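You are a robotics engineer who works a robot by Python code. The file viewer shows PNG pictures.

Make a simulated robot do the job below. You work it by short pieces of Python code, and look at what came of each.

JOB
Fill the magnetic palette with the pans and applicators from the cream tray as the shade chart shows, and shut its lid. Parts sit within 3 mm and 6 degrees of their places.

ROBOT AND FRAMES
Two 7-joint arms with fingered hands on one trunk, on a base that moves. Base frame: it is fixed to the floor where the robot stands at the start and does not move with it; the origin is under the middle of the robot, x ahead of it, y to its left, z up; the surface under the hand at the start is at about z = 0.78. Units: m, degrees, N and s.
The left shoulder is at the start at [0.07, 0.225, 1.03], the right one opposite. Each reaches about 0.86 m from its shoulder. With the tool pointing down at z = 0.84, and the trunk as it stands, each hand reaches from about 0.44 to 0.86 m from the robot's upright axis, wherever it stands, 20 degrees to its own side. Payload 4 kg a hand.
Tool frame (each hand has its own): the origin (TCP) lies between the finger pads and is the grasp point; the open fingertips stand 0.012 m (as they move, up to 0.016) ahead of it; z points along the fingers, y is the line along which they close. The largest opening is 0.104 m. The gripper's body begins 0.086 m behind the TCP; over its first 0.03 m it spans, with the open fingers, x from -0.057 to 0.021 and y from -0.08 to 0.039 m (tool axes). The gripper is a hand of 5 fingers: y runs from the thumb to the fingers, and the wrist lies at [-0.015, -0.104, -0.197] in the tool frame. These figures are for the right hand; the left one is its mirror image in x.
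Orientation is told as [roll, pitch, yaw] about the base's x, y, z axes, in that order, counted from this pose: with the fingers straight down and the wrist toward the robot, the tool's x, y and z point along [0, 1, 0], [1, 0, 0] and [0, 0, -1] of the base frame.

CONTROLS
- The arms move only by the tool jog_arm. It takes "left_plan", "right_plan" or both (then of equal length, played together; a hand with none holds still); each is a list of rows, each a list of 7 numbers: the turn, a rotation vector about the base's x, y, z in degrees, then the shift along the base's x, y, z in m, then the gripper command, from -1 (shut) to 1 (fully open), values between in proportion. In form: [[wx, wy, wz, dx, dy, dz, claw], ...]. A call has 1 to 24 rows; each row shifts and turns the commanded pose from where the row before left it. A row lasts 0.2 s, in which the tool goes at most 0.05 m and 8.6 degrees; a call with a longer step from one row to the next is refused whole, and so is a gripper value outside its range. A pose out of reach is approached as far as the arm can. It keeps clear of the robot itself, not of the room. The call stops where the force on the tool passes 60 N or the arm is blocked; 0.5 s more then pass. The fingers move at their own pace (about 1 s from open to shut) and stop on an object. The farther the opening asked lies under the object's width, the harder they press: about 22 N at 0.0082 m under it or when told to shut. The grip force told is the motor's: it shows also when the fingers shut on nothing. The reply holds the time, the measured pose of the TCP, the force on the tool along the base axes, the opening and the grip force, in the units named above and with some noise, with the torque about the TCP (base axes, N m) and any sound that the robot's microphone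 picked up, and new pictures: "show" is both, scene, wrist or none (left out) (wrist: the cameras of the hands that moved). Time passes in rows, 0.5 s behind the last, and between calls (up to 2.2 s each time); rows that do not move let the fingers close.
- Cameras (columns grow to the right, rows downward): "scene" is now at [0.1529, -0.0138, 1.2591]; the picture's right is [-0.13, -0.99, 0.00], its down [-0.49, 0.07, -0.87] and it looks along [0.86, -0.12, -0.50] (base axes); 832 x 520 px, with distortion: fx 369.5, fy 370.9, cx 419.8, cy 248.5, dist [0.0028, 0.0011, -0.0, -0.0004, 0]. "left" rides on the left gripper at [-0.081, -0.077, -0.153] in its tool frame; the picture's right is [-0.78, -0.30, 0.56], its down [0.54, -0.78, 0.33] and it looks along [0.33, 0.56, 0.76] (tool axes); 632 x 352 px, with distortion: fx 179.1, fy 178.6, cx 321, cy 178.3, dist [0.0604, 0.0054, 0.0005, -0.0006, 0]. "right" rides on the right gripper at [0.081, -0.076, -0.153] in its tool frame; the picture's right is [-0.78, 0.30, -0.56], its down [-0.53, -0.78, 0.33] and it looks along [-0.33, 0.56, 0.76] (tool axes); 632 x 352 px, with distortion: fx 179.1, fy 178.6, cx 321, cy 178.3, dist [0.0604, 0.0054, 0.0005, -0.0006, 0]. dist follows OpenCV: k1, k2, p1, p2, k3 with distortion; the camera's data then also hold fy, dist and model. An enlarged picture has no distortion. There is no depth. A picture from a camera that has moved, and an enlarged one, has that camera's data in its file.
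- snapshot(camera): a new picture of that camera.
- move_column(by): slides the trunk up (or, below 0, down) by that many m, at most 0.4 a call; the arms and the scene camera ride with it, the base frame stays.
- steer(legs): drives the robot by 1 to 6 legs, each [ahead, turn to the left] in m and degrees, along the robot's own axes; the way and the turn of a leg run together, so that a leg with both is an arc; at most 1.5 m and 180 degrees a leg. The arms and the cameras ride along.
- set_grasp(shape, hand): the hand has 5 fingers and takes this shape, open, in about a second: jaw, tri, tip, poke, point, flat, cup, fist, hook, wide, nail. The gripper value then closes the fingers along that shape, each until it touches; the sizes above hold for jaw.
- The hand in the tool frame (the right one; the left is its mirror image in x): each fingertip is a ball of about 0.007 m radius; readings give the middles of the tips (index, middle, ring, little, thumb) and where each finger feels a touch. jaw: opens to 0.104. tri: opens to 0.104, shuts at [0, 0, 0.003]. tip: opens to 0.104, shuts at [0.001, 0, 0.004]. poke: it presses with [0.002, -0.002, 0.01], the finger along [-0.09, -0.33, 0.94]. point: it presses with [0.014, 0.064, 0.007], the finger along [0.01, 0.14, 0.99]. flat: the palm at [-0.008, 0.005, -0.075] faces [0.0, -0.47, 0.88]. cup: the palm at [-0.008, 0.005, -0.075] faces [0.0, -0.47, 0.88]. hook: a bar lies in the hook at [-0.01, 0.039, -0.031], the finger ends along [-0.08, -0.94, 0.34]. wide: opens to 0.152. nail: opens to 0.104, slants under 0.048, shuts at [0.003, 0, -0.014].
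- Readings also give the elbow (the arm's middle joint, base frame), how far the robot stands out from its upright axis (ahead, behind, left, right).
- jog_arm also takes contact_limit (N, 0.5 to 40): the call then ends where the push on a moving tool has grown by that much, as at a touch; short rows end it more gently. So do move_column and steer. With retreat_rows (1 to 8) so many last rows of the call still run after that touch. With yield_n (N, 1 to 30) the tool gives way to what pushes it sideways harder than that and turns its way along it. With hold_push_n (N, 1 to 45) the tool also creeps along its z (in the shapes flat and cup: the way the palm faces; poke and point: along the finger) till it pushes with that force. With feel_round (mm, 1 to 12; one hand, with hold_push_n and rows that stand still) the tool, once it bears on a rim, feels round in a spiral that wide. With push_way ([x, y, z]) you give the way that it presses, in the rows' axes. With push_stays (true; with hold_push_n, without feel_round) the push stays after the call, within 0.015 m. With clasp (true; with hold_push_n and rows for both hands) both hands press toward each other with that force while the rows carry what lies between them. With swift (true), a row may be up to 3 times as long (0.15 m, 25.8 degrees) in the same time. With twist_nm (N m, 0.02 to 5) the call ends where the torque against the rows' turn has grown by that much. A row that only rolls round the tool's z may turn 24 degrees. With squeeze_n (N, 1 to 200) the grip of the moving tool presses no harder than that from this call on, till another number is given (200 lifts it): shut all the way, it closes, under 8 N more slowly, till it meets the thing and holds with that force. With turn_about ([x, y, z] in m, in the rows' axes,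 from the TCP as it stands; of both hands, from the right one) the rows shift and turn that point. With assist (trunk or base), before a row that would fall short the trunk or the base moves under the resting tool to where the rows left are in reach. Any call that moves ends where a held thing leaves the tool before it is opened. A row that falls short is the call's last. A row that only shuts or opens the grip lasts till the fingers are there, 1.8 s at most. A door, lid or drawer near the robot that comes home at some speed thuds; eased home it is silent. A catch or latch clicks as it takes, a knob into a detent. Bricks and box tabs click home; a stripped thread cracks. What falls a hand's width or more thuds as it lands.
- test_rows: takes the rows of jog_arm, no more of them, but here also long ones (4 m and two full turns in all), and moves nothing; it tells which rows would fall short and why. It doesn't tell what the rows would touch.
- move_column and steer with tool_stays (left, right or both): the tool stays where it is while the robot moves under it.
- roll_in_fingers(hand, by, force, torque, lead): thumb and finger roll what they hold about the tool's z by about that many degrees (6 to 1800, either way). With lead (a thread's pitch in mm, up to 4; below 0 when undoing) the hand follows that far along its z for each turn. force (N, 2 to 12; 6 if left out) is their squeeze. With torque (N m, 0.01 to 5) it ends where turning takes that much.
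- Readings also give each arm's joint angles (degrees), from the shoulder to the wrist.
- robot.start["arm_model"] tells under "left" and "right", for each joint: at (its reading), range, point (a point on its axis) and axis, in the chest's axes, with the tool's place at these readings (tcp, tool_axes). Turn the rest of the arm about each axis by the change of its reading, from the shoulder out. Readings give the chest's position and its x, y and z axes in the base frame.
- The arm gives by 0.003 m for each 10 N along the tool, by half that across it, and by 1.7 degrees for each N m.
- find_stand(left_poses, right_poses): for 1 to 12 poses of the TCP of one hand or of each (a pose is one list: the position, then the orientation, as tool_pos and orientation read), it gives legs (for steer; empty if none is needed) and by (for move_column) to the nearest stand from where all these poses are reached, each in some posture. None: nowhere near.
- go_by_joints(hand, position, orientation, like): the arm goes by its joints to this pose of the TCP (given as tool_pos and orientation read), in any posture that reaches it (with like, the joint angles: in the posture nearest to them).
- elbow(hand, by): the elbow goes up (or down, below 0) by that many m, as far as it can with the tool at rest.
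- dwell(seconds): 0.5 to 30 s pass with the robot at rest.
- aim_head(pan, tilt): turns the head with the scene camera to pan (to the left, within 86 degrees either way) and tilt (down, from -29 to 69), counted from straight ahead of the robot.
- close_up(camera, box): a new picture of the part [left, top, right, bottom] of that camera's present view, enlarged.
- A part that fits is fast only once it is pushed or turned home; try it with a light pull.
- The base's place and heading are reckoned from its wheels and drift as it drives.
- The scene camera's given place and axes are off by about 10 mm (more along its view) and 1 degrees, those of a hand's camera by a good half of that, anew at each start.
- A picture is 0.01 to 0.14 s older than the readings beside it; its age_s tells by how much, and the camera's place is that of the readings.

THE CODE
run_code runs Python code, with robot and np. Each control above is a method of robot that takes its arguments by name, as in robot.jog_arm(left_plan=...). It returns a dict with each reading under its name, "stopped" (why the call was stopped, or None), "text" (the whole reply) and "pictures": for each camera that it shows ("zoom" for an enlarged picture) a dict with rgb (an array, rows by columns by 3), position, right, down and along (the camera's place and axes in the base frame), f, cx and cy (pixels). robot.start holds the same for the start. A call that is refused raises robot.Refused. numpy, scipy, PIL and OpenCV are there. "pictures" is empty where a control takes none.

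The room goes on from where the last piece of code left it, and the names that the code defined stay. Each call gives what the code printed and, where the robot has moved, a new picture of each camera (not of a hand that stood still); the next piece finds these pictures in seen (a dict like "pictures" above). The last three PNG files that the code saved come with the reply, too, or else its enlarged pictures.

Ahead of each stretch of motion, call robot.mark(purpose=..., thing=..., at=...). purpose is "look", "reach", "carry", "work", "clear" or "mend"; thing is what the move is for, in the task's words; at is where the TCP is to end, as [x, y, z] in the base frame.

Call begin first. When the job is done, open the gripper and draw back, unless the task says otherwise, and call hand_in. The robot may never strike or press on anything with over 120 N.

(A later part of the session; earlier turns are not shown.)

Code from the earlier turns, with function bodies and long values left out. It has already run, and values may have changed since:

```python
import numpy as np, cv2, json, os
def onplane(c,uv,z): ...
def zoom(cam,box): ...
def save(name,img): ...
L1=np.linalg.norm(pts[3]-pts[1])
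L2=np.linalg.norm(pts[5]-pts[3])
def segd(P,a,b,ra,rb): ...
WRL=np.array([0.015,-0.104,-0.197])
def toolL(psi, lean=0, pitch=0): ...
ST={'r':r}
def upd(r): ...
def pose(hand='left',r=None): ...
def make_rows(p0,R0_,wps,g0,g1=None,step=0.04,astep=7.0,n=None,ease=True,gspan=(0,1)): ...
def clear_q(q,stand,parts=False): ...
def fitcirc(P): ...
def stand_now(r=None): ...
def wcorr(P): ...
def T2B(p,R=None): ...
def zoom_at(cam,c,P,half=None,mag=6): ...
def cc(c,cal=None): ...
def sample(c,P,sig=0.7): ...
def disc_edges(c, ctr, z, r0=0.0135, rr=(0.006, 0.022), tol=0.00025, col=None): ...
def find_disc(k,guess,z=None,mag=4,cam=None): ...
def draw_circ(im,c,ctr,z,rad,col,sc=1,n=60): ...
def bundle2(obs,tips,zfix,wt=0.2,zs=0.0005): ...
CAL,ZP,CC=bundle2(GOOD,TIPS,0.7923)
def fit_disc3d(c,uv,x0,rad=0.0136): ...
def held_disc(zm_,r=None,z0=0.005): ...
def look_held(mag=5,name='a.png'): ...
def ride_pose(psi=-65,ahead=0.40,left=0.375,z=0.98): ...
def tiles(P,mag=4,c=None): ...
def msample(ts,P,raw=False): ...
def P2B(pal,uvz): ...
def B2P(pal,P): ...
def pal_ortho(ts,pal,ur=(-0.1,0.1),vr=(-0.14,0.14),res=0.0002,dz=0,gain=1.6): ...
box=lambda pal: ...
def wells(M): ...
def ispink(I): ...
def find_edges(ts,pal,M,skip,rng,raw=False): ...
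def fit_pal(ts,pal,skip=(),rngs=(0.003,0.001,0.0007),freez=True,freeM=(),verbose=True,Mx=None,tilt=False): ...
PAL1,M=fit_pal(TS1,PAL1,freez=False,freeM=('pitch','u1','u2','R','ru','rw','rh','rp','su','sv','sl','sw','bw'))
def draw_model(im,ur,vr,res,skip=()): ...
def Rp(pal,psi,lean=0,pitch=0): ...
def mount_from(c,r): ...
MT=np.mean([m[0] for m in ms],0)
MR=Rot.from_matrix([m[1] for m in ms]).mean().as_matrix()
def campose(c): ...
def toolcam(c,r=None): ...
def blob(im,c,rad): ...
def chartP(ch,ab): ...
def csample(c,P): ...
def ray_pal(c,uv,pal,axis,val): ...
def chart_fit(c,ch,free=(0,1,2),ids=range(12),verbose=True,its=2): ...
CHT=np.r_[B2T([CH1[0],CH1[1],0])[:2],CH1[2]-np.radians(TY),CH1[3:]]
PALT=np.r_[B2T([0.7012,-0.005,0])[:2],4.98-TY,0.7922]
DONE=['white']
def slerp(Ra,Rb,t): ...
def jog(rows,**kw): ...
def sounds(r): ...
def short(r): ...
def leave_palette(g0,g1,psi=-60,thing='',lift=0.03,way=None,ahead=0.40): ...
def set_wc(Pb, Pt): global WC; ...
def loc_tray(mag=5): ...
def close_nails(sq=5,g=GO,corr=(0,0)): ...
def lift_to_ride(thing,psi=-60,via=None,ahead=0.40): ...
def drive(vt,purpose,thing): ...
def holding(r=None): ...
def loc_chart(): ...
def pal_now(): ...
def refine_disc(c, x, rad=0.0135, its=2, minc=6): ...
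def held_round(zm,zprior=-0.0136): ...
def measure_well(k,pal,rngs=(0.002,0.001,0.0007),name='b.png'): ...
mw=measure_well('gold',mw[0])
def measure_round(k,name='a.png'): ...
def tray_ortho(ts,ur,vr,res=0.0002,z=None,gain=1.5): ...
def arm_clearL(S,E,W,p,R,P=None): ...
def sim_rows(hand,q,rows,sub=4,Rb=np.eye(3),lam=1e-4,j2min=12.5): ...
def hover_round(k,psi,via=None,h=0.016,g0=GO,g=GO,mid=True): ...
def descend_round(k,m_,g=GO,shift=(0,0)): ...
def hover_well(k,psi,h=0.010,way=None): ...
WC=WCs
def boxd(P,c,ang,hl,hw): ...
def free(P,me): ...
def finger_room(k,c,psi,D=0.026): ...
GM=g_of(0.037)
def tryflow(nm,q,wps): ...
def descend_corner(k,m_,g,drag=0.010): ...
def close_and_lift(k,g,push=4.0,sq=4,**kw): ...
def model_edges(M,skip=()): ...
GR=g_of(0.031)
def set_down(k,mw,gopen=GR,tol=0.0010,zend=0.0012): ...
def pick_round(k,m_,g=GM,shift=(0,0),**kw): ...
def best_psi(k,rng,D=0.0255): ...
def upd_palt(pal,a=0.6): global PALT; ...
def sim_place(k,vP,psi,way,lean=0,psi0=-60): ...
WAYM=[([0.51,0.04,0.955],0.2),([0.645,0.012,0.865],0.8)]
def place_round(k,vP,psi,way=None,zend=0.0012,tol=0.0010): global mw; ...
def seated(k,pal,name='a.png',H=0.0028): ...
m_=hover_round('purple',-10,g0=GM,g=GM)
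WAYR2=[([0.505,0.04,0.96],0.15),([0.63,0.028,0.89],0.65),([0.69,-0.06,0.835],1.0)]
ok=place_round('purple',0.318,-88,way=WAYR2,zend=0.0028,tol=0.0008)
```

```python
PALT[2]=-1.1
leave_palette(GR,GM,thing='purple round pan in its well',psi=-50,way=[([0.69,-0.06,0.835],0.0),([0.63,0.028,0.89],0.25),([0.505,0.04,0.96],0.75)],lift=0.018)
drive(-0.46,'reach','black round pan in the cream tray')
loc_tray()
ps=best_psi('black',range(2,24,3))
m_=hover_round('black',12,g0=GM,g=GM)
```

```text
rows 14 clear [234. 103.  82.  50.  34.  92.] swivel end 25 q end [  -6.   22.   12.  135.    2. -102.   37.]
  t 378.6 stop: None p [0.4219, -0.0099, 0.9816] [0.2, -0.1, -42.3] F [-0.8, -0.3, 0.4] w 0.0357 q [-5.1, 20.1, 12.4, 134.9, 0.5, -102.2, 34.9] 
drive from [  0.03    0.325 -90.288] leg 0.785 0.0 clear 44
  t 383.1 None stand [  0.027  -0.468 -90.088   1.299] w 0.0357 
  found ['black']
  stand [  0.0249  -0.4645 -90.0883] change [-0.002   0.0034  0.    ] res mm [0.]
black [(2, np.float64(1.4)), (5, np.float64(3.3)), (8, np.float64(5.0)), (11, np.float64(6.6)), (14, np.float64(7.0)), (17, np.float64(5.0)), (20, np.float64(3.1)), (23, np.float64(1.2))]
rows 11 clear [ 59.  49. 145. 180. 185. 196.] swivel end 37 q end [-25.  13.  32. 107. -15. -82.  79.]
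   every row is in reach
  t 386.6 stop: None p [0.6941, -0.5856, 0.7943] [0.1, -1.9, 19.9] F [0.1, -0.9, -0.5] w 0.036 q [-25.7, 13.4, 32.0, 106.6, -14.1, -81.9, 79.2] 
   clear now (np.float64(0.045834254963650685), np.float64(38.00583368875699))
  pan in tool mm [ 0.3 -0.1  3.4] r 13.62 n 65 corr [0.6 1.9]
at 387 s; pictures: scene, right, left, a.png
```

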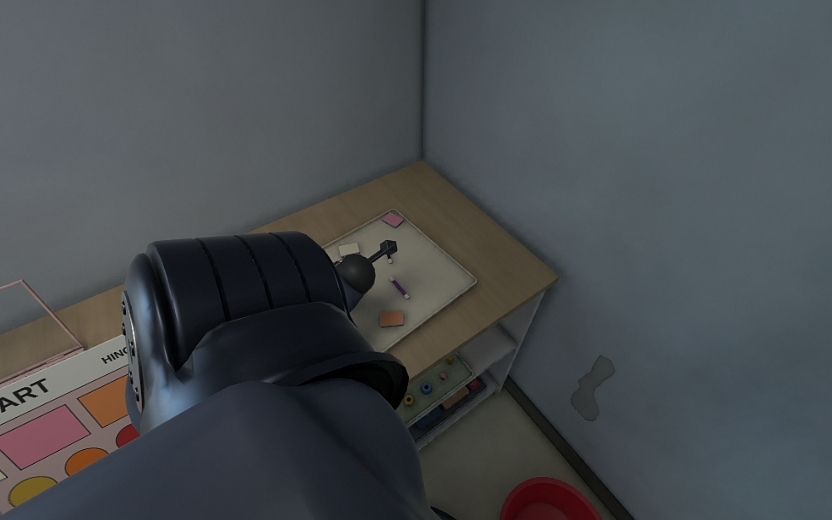

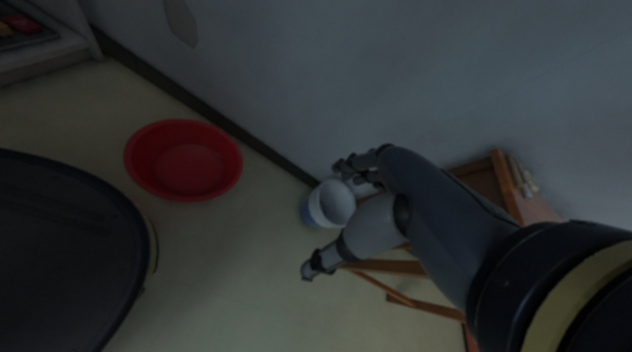

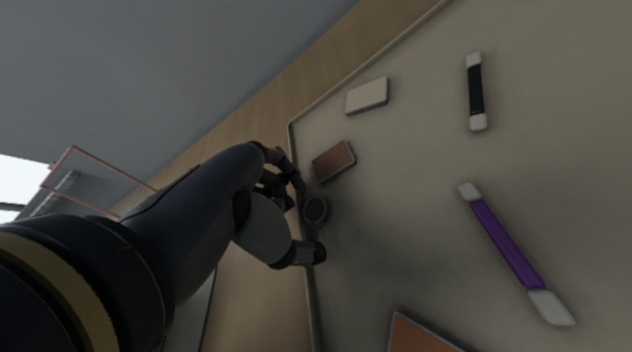

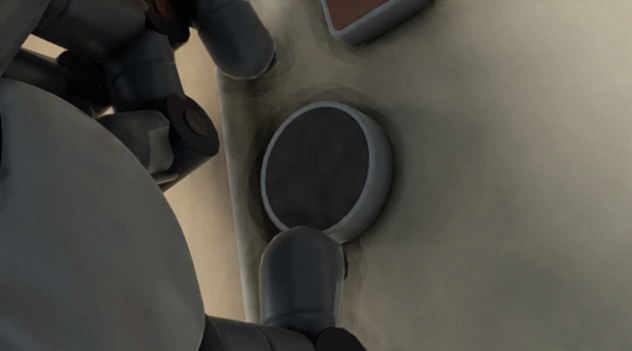

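```python
TSA=tiles(T2B([[0.76,-0.66,ZP],[0.76,-0.90,ZP],[0.47,-0.86,ZP],[0.47,-0.70,ZP]]),mag=4);WCA=WC.copy();print(len(TSA))
ok=pick_round('black',m_);print(ok)
save('c.png',tray_ortho(TSA,(0.47,0.77),(-0.90,-0.65),res=0.0002,gain=1.7))
```

```text
15
  t 393.5 stop: None p [0.6941, -0.5848, 0.7775] [0.1, -1.9, 19.8] F [-0.9, -0.3, 1.0] w 0.036 q [-25.3, 12.8, 31.5, 103.8, -15.0, -79.1, 80.2] 
  touch [None, None, None, None, [-0.0001, -0.0269, -0.0063]]
  pan in tool mm [ -2.2  -1.2 -14.6] r 13.47 n 72 corr [-0.1 -1.1]
  t 395.4 stop: None p [0.6949, -0.5837, 0.7768] [0.0, -1.8, 19.8] F [-1.1, 0.3, 2.1] w 0.0279 q [-25.3, 12.8, 31.5, 103.6, -14.9, -79.0, 80.2] 
  tips [-0.003, 0.0176, -0.0139] [-0.0021, -0.0227, -0.0162] touch [[-0.0014, 0.0133, -0.0141], None, None, None, [-0.0002, -0.0216, -0.0106]]
  held fit [ -1.98  -1.29 -14.77] tilt [ 0.5 -1.2] n 99 mad 0.016 bottom [-1.56 -1.08 -7.19]
rows 14 clear [ 10.  10. 143. 178. 185. 191.] swivel end 42 q end [-11.  36.  10. 135.  16. -94.  43.]
  t 399.2 stop: None p [0.532, -0.7928, 0.9785] [-0.2, -0.2, -52.1] F [0.0, 0.0, 0.3] w 0.0252 q [-11.1, 35.6, 9.8, 134.9, 15.2, -93.8, 42.6] 
  touch [[-0.0021, 0.0142, -0.0148], None, None, None, [-0.0018, -0.0159, -0.0152]]
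  held fit [ -2.08  -0.99 -14.11] tilt [ 0.7 -0.4] n 96 mad 0.014 bottom [-1.85 -0.89 -6.85]
True
at 400 s; pictures: scene, left, a.png, b.png, c.png
```

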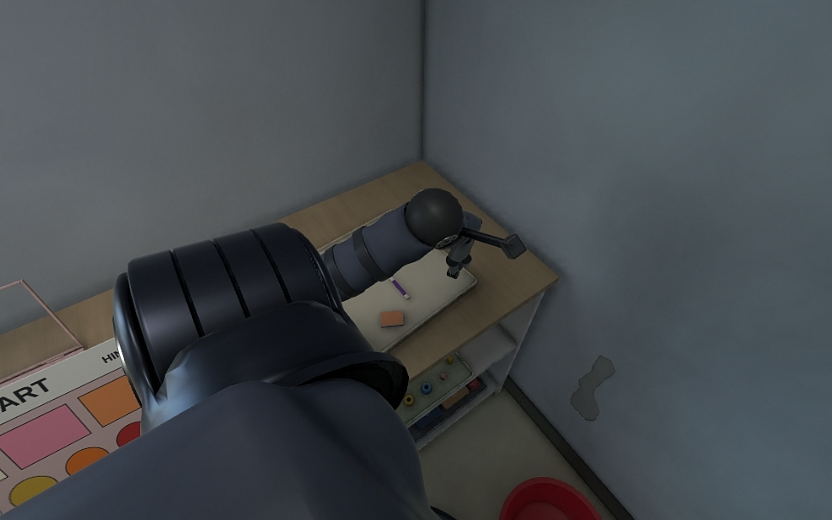

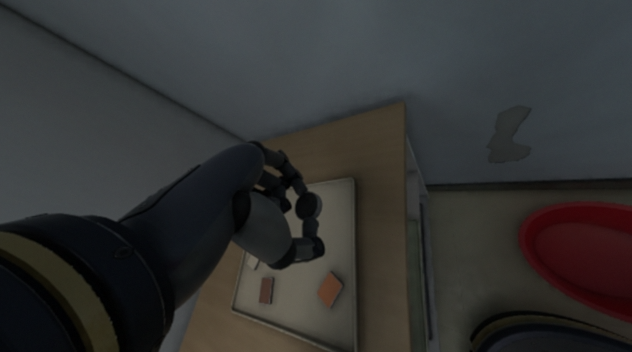

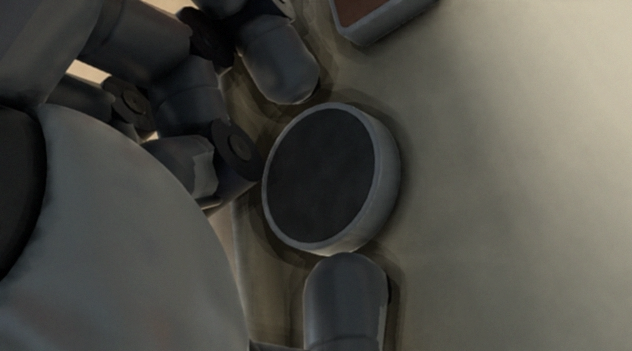

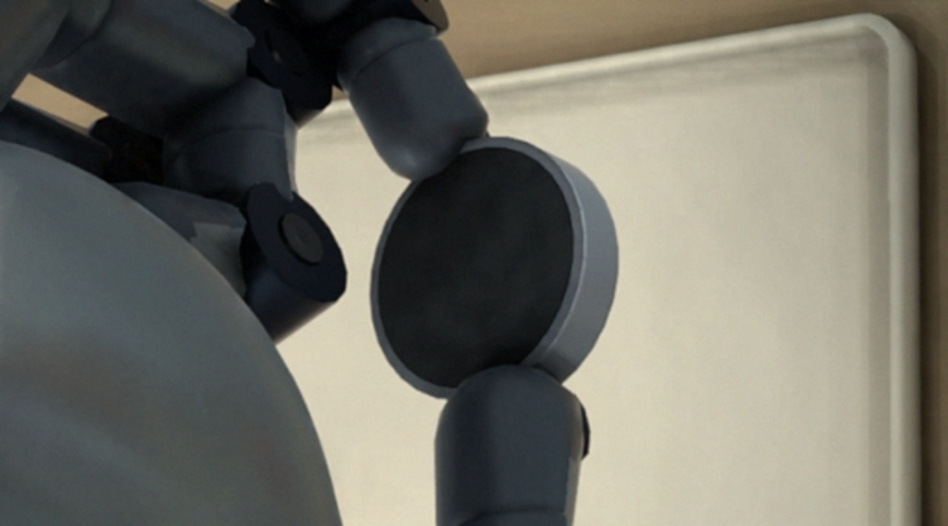

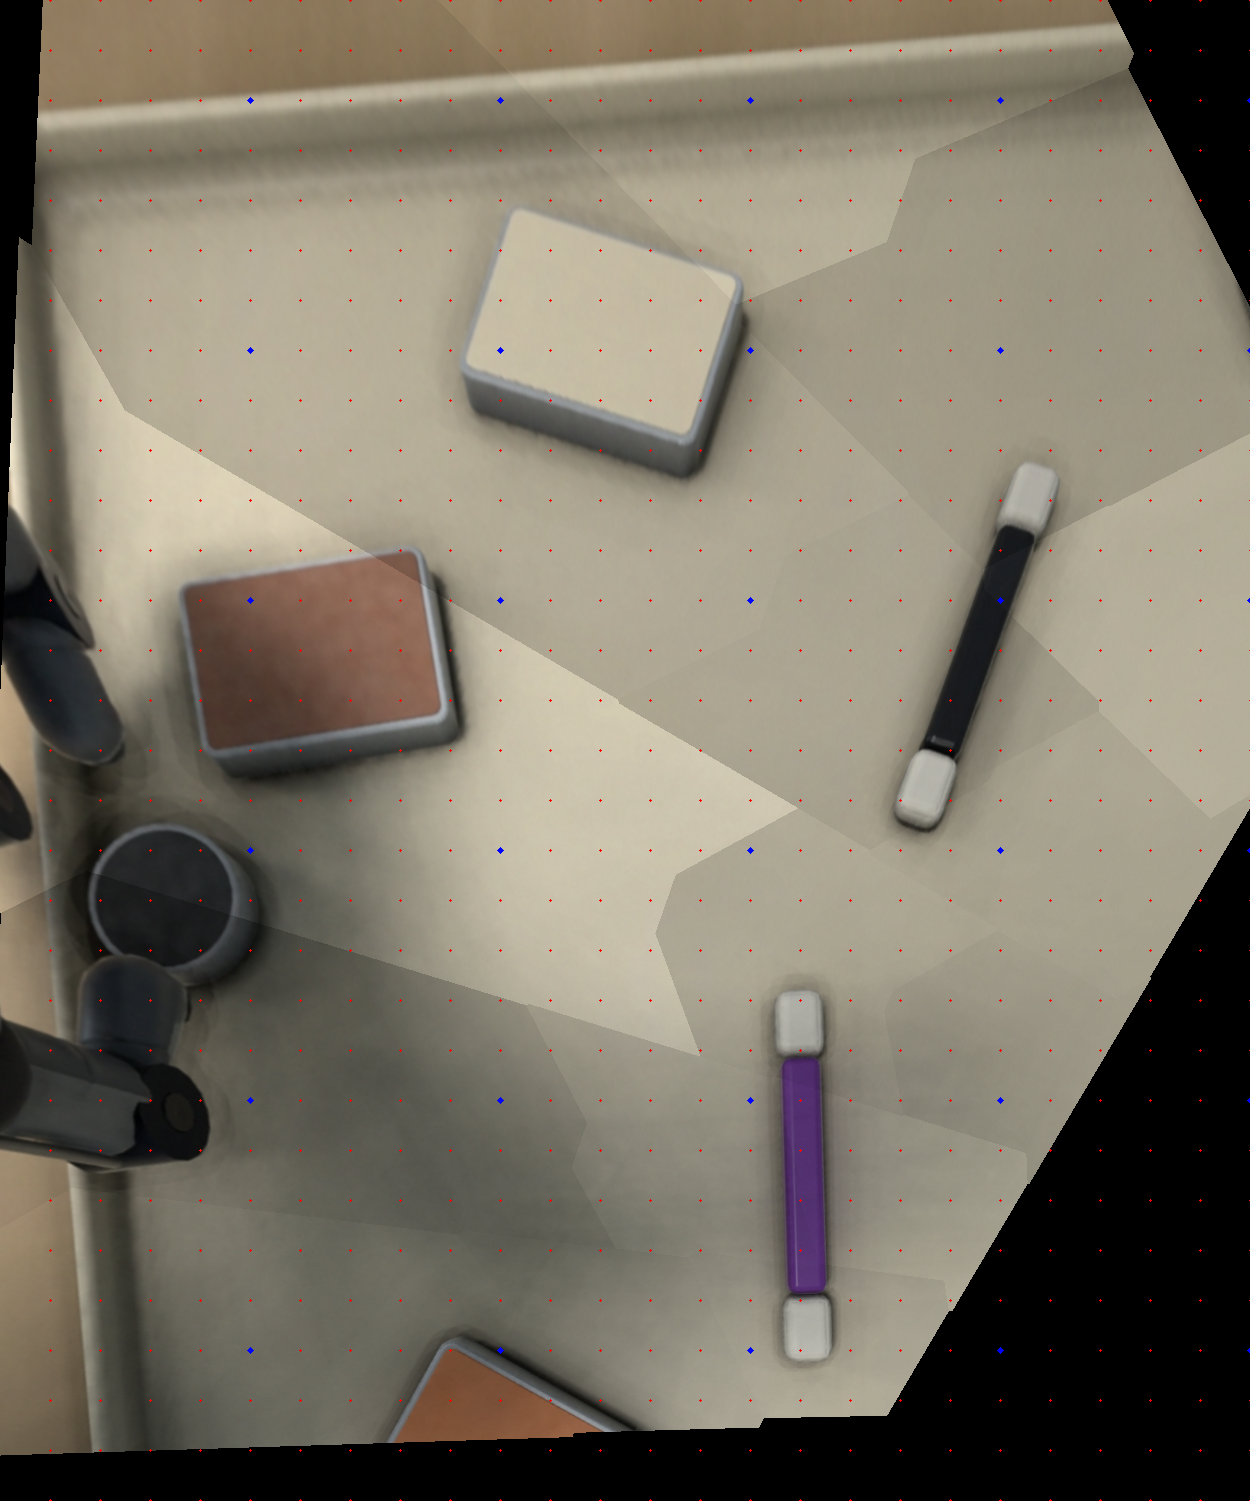

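```python
import inspect
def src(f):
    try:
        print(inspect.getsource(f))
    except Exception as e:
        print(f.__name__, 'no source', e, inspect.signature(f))
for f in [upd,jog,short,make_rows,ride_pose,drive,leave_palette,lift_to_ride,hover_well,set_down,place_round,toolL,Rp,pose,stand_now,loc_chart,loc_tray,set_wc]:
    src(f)
print(ST['r']['text'])
```

```text
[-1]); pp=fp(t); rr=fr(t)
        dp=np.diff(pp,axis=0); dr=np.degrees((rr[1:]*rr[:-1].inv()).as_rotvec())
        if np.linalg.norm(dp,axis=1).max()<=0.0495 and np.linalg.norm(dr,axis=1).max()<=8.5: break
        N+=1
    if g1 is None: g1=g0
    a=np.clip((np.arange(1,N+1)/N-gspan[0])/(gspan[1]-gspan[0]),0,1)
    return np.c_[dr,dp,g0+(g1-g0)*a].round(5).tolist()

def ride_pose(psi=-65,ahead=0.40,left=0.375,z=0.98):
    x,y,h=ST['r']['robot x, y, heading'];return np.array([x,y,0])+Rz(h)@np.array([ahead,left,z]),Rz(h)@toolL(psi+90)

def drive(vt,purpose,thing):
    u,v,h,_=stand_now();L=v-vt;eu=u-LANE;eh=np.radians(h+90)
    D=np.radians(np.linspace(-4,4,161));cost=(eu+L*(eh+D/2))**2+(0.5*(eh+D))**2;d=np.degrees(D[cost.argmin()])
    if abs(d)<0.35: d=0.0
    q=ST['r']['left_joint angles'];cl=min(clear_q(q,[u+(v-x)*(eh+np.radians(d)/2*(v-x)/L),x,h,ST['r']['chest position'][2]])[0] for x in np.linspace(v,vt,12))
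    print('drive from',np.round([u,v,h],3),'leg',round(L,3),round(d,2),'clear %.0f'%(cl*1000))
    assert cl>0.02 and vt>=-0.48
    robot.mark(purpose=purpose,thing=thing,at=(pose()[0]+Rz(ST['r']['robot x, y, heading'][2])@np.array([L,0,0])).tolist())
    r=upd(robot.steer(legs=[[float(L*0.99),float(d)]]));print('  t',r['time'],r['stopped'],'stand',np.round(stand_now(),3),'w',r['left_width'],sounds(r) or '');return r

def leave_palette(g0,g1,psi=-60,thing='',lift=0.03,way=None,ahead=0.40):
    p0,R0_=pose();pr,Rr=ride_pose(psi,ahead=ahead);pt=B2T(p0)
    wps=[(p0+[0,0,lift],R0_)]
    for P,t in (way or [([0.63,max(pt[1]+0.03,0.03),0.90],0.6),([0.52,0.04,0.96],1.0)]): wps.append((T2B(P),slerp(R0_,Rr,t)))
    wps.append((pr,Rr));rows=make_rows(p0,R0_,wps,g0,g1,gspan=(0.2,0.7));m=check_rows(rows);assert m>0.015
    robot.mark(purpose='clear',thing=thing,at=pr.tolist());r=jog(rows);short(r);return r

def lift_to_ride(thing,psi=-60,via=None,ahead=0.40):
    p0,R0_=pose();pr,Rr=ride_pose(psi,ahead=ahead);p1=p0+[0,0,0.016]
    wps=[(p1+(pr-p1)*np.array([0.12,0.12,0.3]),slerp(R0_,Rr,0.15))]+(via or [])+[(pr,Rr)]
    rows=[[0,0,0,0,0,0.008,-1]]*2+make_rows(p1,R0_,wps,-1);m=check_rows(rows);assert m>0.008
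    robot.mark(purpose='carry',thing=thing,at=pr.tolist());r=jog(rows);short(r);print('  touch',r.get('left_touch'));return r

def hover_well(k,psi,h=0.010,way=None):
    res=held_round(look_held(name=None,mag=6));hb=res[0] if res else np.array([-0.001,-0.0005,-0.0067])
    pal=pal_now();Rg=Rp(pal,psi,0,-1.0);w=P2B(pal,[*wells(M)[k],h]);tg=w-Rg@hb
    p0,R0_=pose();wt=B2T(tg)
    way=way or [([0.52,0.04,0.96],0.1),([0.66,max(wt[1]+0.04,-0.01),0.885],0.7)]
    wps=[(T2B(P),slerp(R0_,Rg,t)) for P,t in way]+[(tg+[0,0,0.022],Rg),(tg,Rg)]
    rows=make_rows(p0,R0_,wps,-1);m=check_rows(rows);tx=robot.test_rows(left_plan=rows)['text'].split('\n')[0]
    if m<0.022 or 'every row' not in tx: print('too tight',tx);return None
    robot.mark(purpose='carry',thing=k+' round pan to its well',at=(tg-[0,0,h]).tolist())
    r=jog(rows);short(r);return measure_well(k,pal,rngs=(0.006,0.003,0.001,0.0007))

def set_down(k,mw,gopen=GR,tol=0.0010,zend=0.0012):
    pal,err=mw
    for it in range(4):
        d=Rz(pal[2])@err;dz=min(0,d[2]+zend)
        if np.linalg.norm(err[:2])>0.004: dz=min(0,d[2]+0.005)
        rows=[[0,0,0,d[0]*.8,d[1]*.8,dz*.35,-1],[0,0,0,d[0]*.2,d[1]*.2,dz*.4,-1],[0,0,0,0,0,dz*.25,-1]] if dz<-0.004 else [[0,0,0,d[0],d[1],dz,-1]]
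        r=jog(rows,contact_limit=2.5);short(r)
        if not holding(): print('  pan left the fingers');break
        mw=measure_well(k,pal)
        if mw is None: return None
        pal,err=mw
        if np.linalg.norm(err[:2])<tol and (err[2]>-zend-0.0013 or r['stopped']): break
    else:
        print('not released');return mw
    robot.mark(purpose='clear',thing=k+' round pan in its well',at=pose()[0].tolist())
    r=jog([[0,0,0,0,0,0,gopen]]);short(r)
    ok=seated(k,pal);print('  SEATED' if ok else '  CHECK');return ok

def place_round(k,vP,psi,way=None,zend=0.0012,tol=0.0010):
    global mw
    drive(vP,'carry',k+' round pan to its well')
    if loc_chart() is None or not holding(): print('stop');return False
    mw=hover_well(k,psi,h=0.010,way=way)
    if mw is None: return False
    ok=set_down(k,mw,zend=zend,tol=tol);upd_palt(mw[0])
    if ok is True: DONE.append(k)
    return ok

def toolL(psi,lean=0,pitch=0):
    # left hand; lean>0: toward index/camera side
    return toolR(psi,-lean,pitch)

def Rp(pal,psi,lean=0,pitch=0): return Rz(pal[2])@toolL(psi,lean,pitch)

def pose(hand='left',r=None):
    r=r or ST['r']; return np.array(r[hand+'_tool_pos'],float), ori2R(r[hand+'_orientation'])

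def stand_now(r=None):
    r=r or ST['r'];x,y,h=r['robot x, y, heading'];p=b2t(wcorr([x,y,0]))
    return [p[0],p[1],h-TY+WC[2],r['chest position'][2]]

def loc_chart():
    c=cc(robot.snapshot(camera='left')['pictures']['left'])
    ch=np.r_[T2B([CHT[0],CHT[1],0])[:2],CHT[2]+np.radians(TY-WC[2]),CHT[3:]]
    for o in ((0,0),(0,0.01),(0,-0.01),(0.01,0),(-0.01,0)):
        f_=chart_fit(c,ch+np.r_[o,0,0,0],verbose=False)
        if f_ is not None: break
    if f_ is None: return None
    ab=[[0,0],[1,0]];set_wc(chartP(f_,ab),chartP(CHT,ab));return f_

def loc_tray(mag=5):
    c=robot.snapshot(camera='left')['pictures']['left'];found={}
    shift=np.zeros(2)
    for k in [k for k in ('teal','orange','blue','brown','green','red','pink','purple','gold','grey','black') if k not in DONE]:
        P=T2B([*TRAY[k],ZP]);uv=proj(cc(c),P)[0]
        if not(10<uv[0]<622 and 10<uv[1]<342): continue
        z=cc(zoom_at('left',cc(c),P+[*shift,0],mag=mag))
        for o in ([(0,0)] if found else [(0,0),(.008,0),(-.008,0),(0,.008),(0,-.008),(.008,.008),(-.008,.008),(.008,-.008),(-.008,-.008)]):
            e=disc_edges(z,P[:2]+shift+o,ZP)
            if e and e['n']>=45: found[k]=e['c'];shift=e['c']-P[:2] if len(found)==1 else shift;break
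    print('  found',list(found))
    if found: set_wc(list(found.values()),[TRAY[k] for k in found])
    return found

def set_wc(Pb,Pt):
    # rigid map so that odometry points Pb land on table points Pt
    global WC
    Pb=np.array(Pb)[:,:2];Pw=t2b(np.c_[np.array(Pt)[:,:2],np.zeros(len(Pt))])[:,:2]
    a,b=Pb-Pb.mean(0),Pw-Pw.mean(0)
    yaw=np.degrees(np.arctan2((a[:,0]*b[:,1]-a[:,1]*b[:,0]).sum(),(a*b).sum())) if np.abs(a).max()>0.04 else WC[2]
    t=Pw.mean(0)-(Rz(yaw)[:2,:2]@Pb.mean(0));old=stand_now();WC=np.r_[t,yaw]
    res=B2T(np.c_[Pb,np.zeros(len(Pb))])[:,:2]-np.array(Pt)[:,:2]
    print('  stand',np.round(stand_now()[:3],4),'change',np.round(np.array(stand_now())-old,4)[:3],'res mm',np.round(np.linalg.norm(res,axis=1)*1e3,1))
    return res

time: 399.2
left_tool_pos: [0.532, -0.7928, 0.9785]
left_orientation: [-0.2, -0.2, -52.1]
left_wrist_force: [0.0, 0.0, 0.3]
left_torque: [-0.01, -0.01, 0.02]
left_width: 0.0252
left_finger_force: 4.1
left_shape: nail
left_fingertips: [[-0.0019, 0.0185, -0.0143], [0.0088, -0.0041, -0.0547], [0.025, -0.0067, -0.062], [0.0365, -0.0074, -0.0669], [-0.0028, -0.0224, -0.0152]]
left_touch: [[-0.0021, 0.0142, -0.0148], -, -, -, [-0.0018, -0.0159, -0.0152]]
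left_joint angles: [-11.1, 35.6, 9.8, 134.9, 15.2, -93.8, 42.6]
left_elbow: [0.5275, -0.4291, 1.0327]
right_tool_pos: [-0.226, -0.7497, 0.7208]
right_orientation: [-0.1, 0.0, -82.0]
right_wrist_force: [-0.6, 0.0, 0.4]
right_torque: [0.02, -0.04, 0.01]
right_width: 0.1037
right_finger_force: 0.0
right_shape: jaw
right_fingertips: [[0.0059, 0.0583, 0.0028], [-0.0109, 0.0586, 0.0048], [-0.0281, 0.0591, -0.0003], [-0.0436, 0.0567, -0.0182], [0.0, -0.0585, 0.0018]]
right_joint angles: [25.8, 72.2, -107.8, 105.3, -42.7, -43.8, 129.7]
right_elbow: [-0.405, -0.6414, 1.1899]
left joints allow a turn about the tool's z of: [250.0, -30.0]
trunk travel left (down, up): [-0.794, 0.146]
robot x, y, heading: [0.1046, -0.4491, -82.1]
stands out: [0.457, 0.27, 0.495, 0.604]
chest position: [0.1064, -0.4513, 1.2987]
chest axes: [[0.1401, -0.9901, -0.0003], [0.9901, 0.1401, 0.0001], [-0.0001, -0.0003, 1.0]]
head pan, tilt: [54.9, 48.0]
at 400 s; pictures: none, as the robot has not moved
```

```python
robot.mark(purpose='carry',thing='black round pan to its well (elbow tucked in to pass the chart)',at=pose()[0].tolist())
r=upd(robot.elbow(hand='left',by=-0.06));short(r)
print(clear_q(r['left_joint angles'],stand_now(),True)[:2],holding())
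print(loc_chart(),CHT)
```

```text
t 401.1 stop: None p [0.5317, -0.7928, 0.9787] [-0.2, -0.3, -52.0] F [0.5, -0.1, 0.0] w 0.0252 q [-5.3, 14.1, 18.5, 135.0, 5.0, -97.8, 19.5] 
(array([0.081 , 0.081 , 0.298 , 0.3283, 0.358 , 0.3409]), np.float64(16.749333295159786)) True
chart: too few 0
chart: too few 0
chart: too few 0
chart: too few 0
chart: too few 0
None [ 0.3869 -0.067  -0.0306  0.5231  0.4221]
at 401 s; pictures: scene
```

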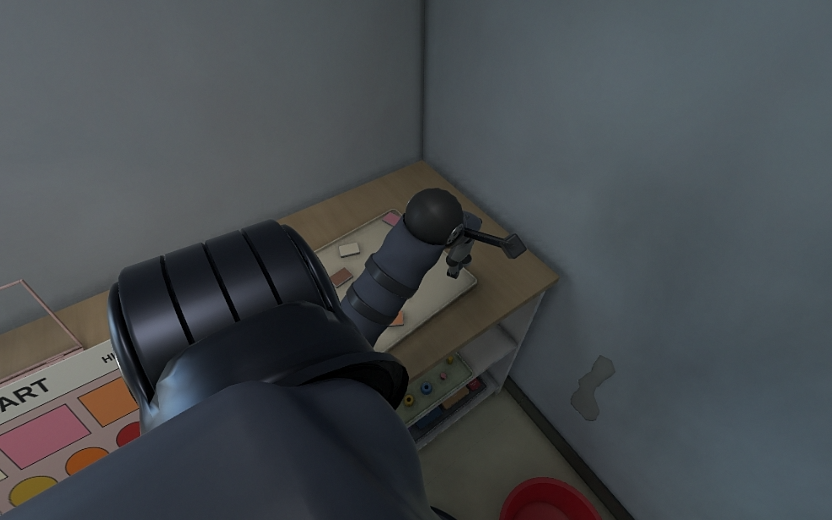

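```python
ok=place_round('black',0.30,-90,way=WAYR2,zend=0.0028,tol=0.0008);print(ok,DONE)
```

```text
drive from [  0.025  -0.464 -90.088] leg -0.764 0.0 clear 48
  t 405.9 None stand [  0.029   0.296 -90.088   1.298] w 0.0252 
  stand [  0.0309   0.2996 -90.4604] change [ 0.0018  0.004  -0.3722] res mm [0. 0.]
  held fit [ -2.14  -1.06 -14.27] tilt [ 0.6 -0.4] n 102 mad 0.014 bottom [-1.86 -0.91 -6.93]
rows 16 clear [181.  72.  73.  40.  31.  84.] swivel end 37 q end [ 12.  41.  23.  47.  63. -54. -56.]
  t 411.1 stop: None p [0.7031, -0.0642, 0.7953] [0.2, -1.0, -82.8] F [0.0, -0.1, 0.1] w 0.0253 q [11.4, 42.2, 20.5, 47.0, 64.7, -53.1, -55.3] 
pal [0.7158 0.0357 6.9576 0.7931] n 125 inl 123 mad mm 0.054
  held fit [ -2.09  -0.7  -13.29] tilt [0.8 0.1] n 99 mad 0.018 bottom [-2.09 -0.79 -6.44]
  pan->well mm [  1.24  -0.57 -10.62]
  t 414.7 stop: None p [0.7044, -0.0641, 0.7885] [0.2, -1.0, -82.8] F [-0.3, -0.9, 0.4] w 0.0253 q [12.8, 41.9, 20.3, 44.0, 65.2, -52.3, -57.7] 
pal [0.7149 0.0353 6.9307 0.7929] n 120 inl 111 mad mm 0.070
  held fit [ -2.11  -0.73 -13.33] tilt [0.8 0.1] n 101 mad 0.019 bottom [-2.1  -0.8  -6.47]
  pan->well mm [-0.45 -0.44 -2.88]
  t 418.1 stop: None p [0.7043, -0.0641, 0.7886] [0.2, -1.0, -82.8] F [-0.2, 0.7, 0.0] w 0.0315 q [12.8, 41.9, 20.3, 44.1, 65.2, -52.3, -57.6] 
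  seated: offset mm [ 0.79 -0.37] tilt [-0.2  0.2] height mm 2.6
  SEATED
  palette in map [ 0.6969 -0.0696 -1.4028  0.7924] was [ 0.6966 -0.0679 -1.1     0.7924]
True ['white', 'gold', 'orange', 'red', 'pink', 'brown', 'grey', 'green', 'teal', 'blue', 'purple', 'black']
at 420 s; pictures: scene, right, left, b.png, a.png
```

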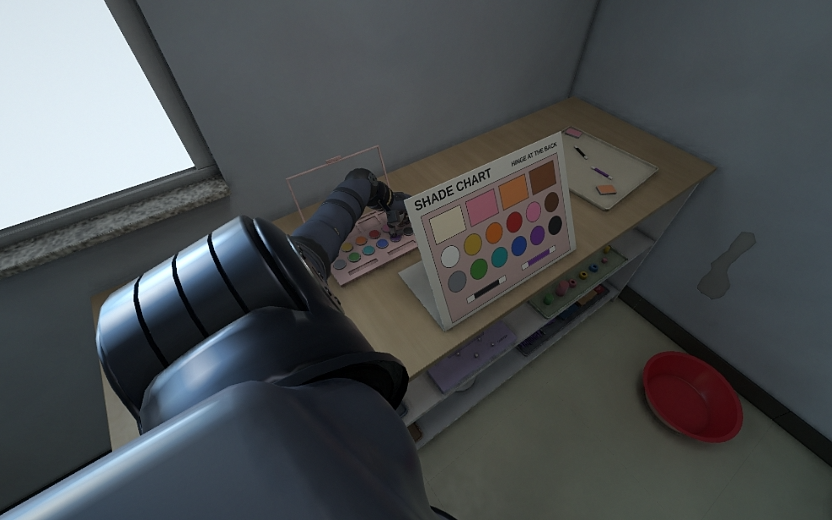

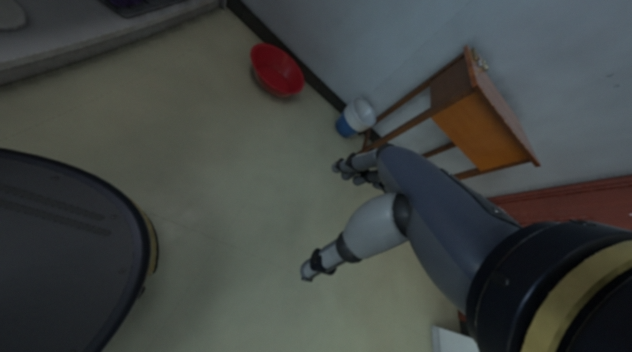

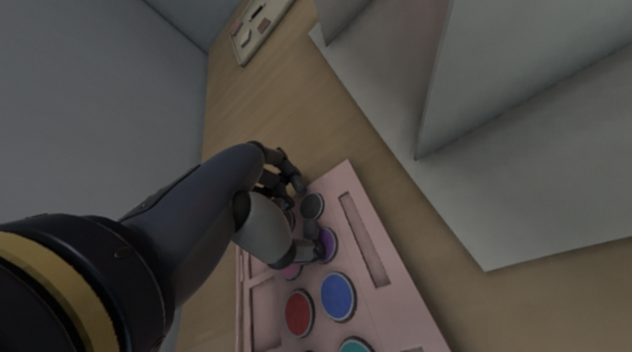

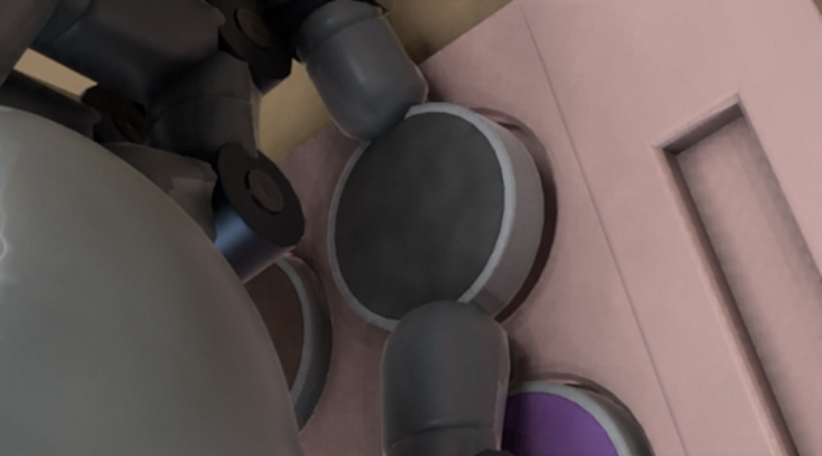

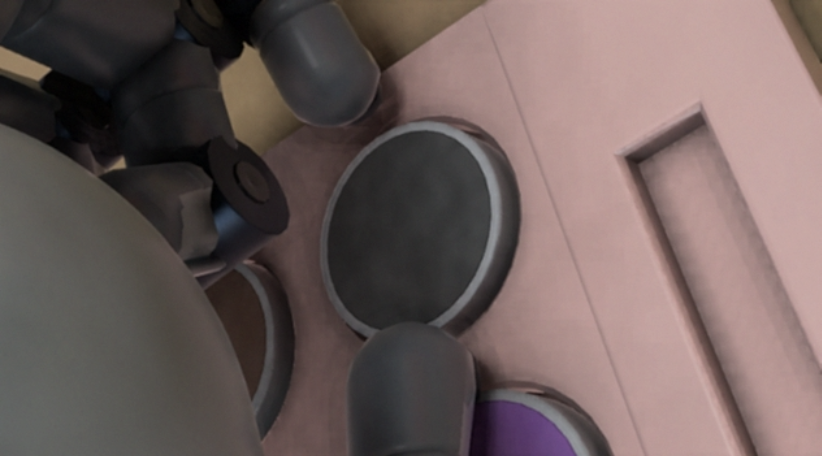

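```python
z=zoom('scene',[380,120,620,340]);save('a.png',cv2.convertScaleAbs(z['rgb'],alpha=1.6))
_wc=WC.copy();WC=WCA.copy()
im=tray_ortho(TSA,(0.41,0.77),(-0.97,-0.63),res=0.0003);WC=_wc
save('b.png',im);print(im.shape)
ts=tiles(box(pal_now()),mag=3.5);pal,_=fit_pal(ts,pal_now(),skip=tuple(DONE),rngs=(0.004,0.002,0.001));save('c.png',pal_ortho(ts,pal))
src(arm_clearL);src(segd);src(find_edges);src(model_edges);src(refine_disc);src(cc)
print(WRL,L1,L2,MT,MR)
```

```text
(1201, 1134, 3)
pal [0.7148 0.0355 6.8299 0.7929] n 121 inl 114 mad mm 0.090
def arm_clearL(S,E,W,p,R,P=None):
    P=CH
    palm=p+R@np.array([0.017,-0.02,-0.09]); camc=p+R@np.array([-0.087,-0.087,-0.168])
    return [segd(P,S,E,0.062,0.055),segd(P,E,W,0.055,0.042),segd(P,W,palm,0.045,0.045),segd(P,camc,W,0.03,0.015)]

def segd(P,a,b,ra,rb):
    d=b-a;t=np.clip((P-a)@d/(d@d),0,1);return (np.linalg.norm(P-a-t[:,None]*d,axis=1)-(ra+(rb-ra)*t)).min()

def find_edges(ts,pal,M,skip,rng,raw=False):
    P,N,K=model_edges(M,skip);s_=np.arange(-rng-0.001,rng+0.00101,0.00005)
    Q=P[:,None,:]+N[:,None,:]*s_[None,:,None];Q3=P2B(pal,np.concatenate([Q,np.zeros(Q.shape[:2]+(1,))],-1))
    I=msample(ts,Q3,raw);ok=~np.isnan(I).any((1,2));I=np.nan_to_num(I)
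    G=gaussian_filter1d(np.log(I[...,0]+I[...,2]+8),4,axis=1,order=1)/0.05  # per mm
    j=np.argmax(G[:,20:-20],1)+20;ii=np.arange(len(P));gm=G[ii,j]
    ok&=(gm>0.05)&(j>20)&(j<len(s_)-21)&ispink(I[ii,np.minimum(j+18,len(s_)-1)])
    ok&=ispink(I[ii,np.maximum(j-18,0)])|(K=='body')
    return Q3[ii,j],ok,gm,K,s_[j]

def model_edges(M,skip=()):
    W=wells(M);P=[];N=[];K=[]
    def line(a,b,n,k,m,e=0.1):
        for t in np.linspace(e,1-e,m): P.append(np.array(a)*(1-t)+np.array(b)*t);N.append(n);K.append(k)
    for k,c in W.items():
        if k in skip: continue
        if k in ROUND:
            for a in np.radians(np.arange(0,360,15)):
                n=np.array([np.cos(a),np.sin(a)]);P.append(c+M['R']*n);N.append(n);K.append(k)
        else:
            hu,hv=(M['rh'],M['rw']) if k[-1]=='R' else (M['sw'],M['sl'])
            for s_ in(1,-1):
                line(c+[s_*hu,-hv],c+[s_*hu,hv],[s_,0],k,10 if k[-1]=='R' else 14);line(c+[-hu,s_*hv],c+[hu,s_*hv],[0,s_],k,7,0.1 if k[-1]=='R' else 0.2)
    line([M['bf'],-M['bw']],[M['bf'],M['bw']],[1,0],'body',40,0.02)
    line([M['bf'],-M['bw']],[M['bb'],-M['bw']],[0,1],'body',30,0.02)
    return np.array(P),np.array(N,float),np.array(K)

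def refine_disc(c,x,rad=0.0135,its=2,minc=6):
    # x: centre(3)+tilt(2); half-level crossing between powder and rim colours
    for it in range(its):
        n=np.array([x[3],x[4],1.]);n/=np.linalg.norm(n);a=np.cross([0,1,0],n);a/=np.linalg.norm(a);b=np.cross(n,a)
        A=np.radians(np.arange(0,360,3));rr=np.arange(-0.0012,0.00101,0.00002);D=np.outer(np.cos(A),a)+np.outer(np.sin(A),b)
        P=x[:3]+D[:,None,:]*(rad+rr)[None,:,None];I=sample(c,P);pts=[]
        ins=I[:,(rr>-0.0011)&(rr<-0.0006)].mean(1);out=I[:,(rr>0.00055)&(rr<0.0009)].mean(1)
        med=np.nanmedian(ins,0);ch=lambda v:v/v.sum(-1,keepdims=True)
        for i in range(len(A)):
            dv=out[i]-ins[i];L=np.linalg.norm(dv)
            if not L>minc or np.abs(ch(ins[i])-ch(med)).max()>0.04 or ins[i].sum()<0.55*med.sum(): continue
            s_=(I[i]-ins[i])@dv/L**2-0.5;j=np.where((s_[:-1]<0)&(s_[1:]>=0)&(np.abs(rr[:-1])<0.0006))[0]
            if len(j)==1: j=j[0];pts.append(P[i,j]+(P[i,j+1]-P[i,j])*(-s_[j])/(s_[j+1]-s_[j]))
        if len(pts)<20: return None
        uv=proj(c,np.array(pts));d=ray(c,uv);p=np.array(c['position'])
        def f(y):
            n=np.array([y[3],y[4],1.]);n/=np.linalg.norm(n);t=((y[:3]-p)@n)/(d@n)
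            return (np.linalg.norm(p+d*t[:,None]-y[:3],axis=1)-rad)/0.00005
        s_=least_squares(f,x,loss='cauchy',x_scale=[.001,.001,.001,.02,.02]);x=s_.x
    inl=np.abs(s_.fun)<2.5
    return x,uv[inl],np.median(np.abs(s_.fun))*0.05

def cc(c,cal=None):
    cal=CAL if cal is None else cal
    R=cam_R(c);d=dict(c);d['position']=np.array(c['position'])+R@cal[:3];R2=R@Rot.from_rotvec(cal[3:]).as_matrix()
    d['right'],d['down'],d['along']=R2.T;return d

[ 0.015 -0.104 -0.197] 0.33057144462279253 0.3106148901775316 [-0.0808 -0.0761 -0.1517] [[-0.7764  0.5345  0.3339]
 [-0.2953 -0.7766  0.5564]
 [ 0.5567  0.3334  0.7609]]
at 427 s; pictures: a.png, b.png, c.png
```

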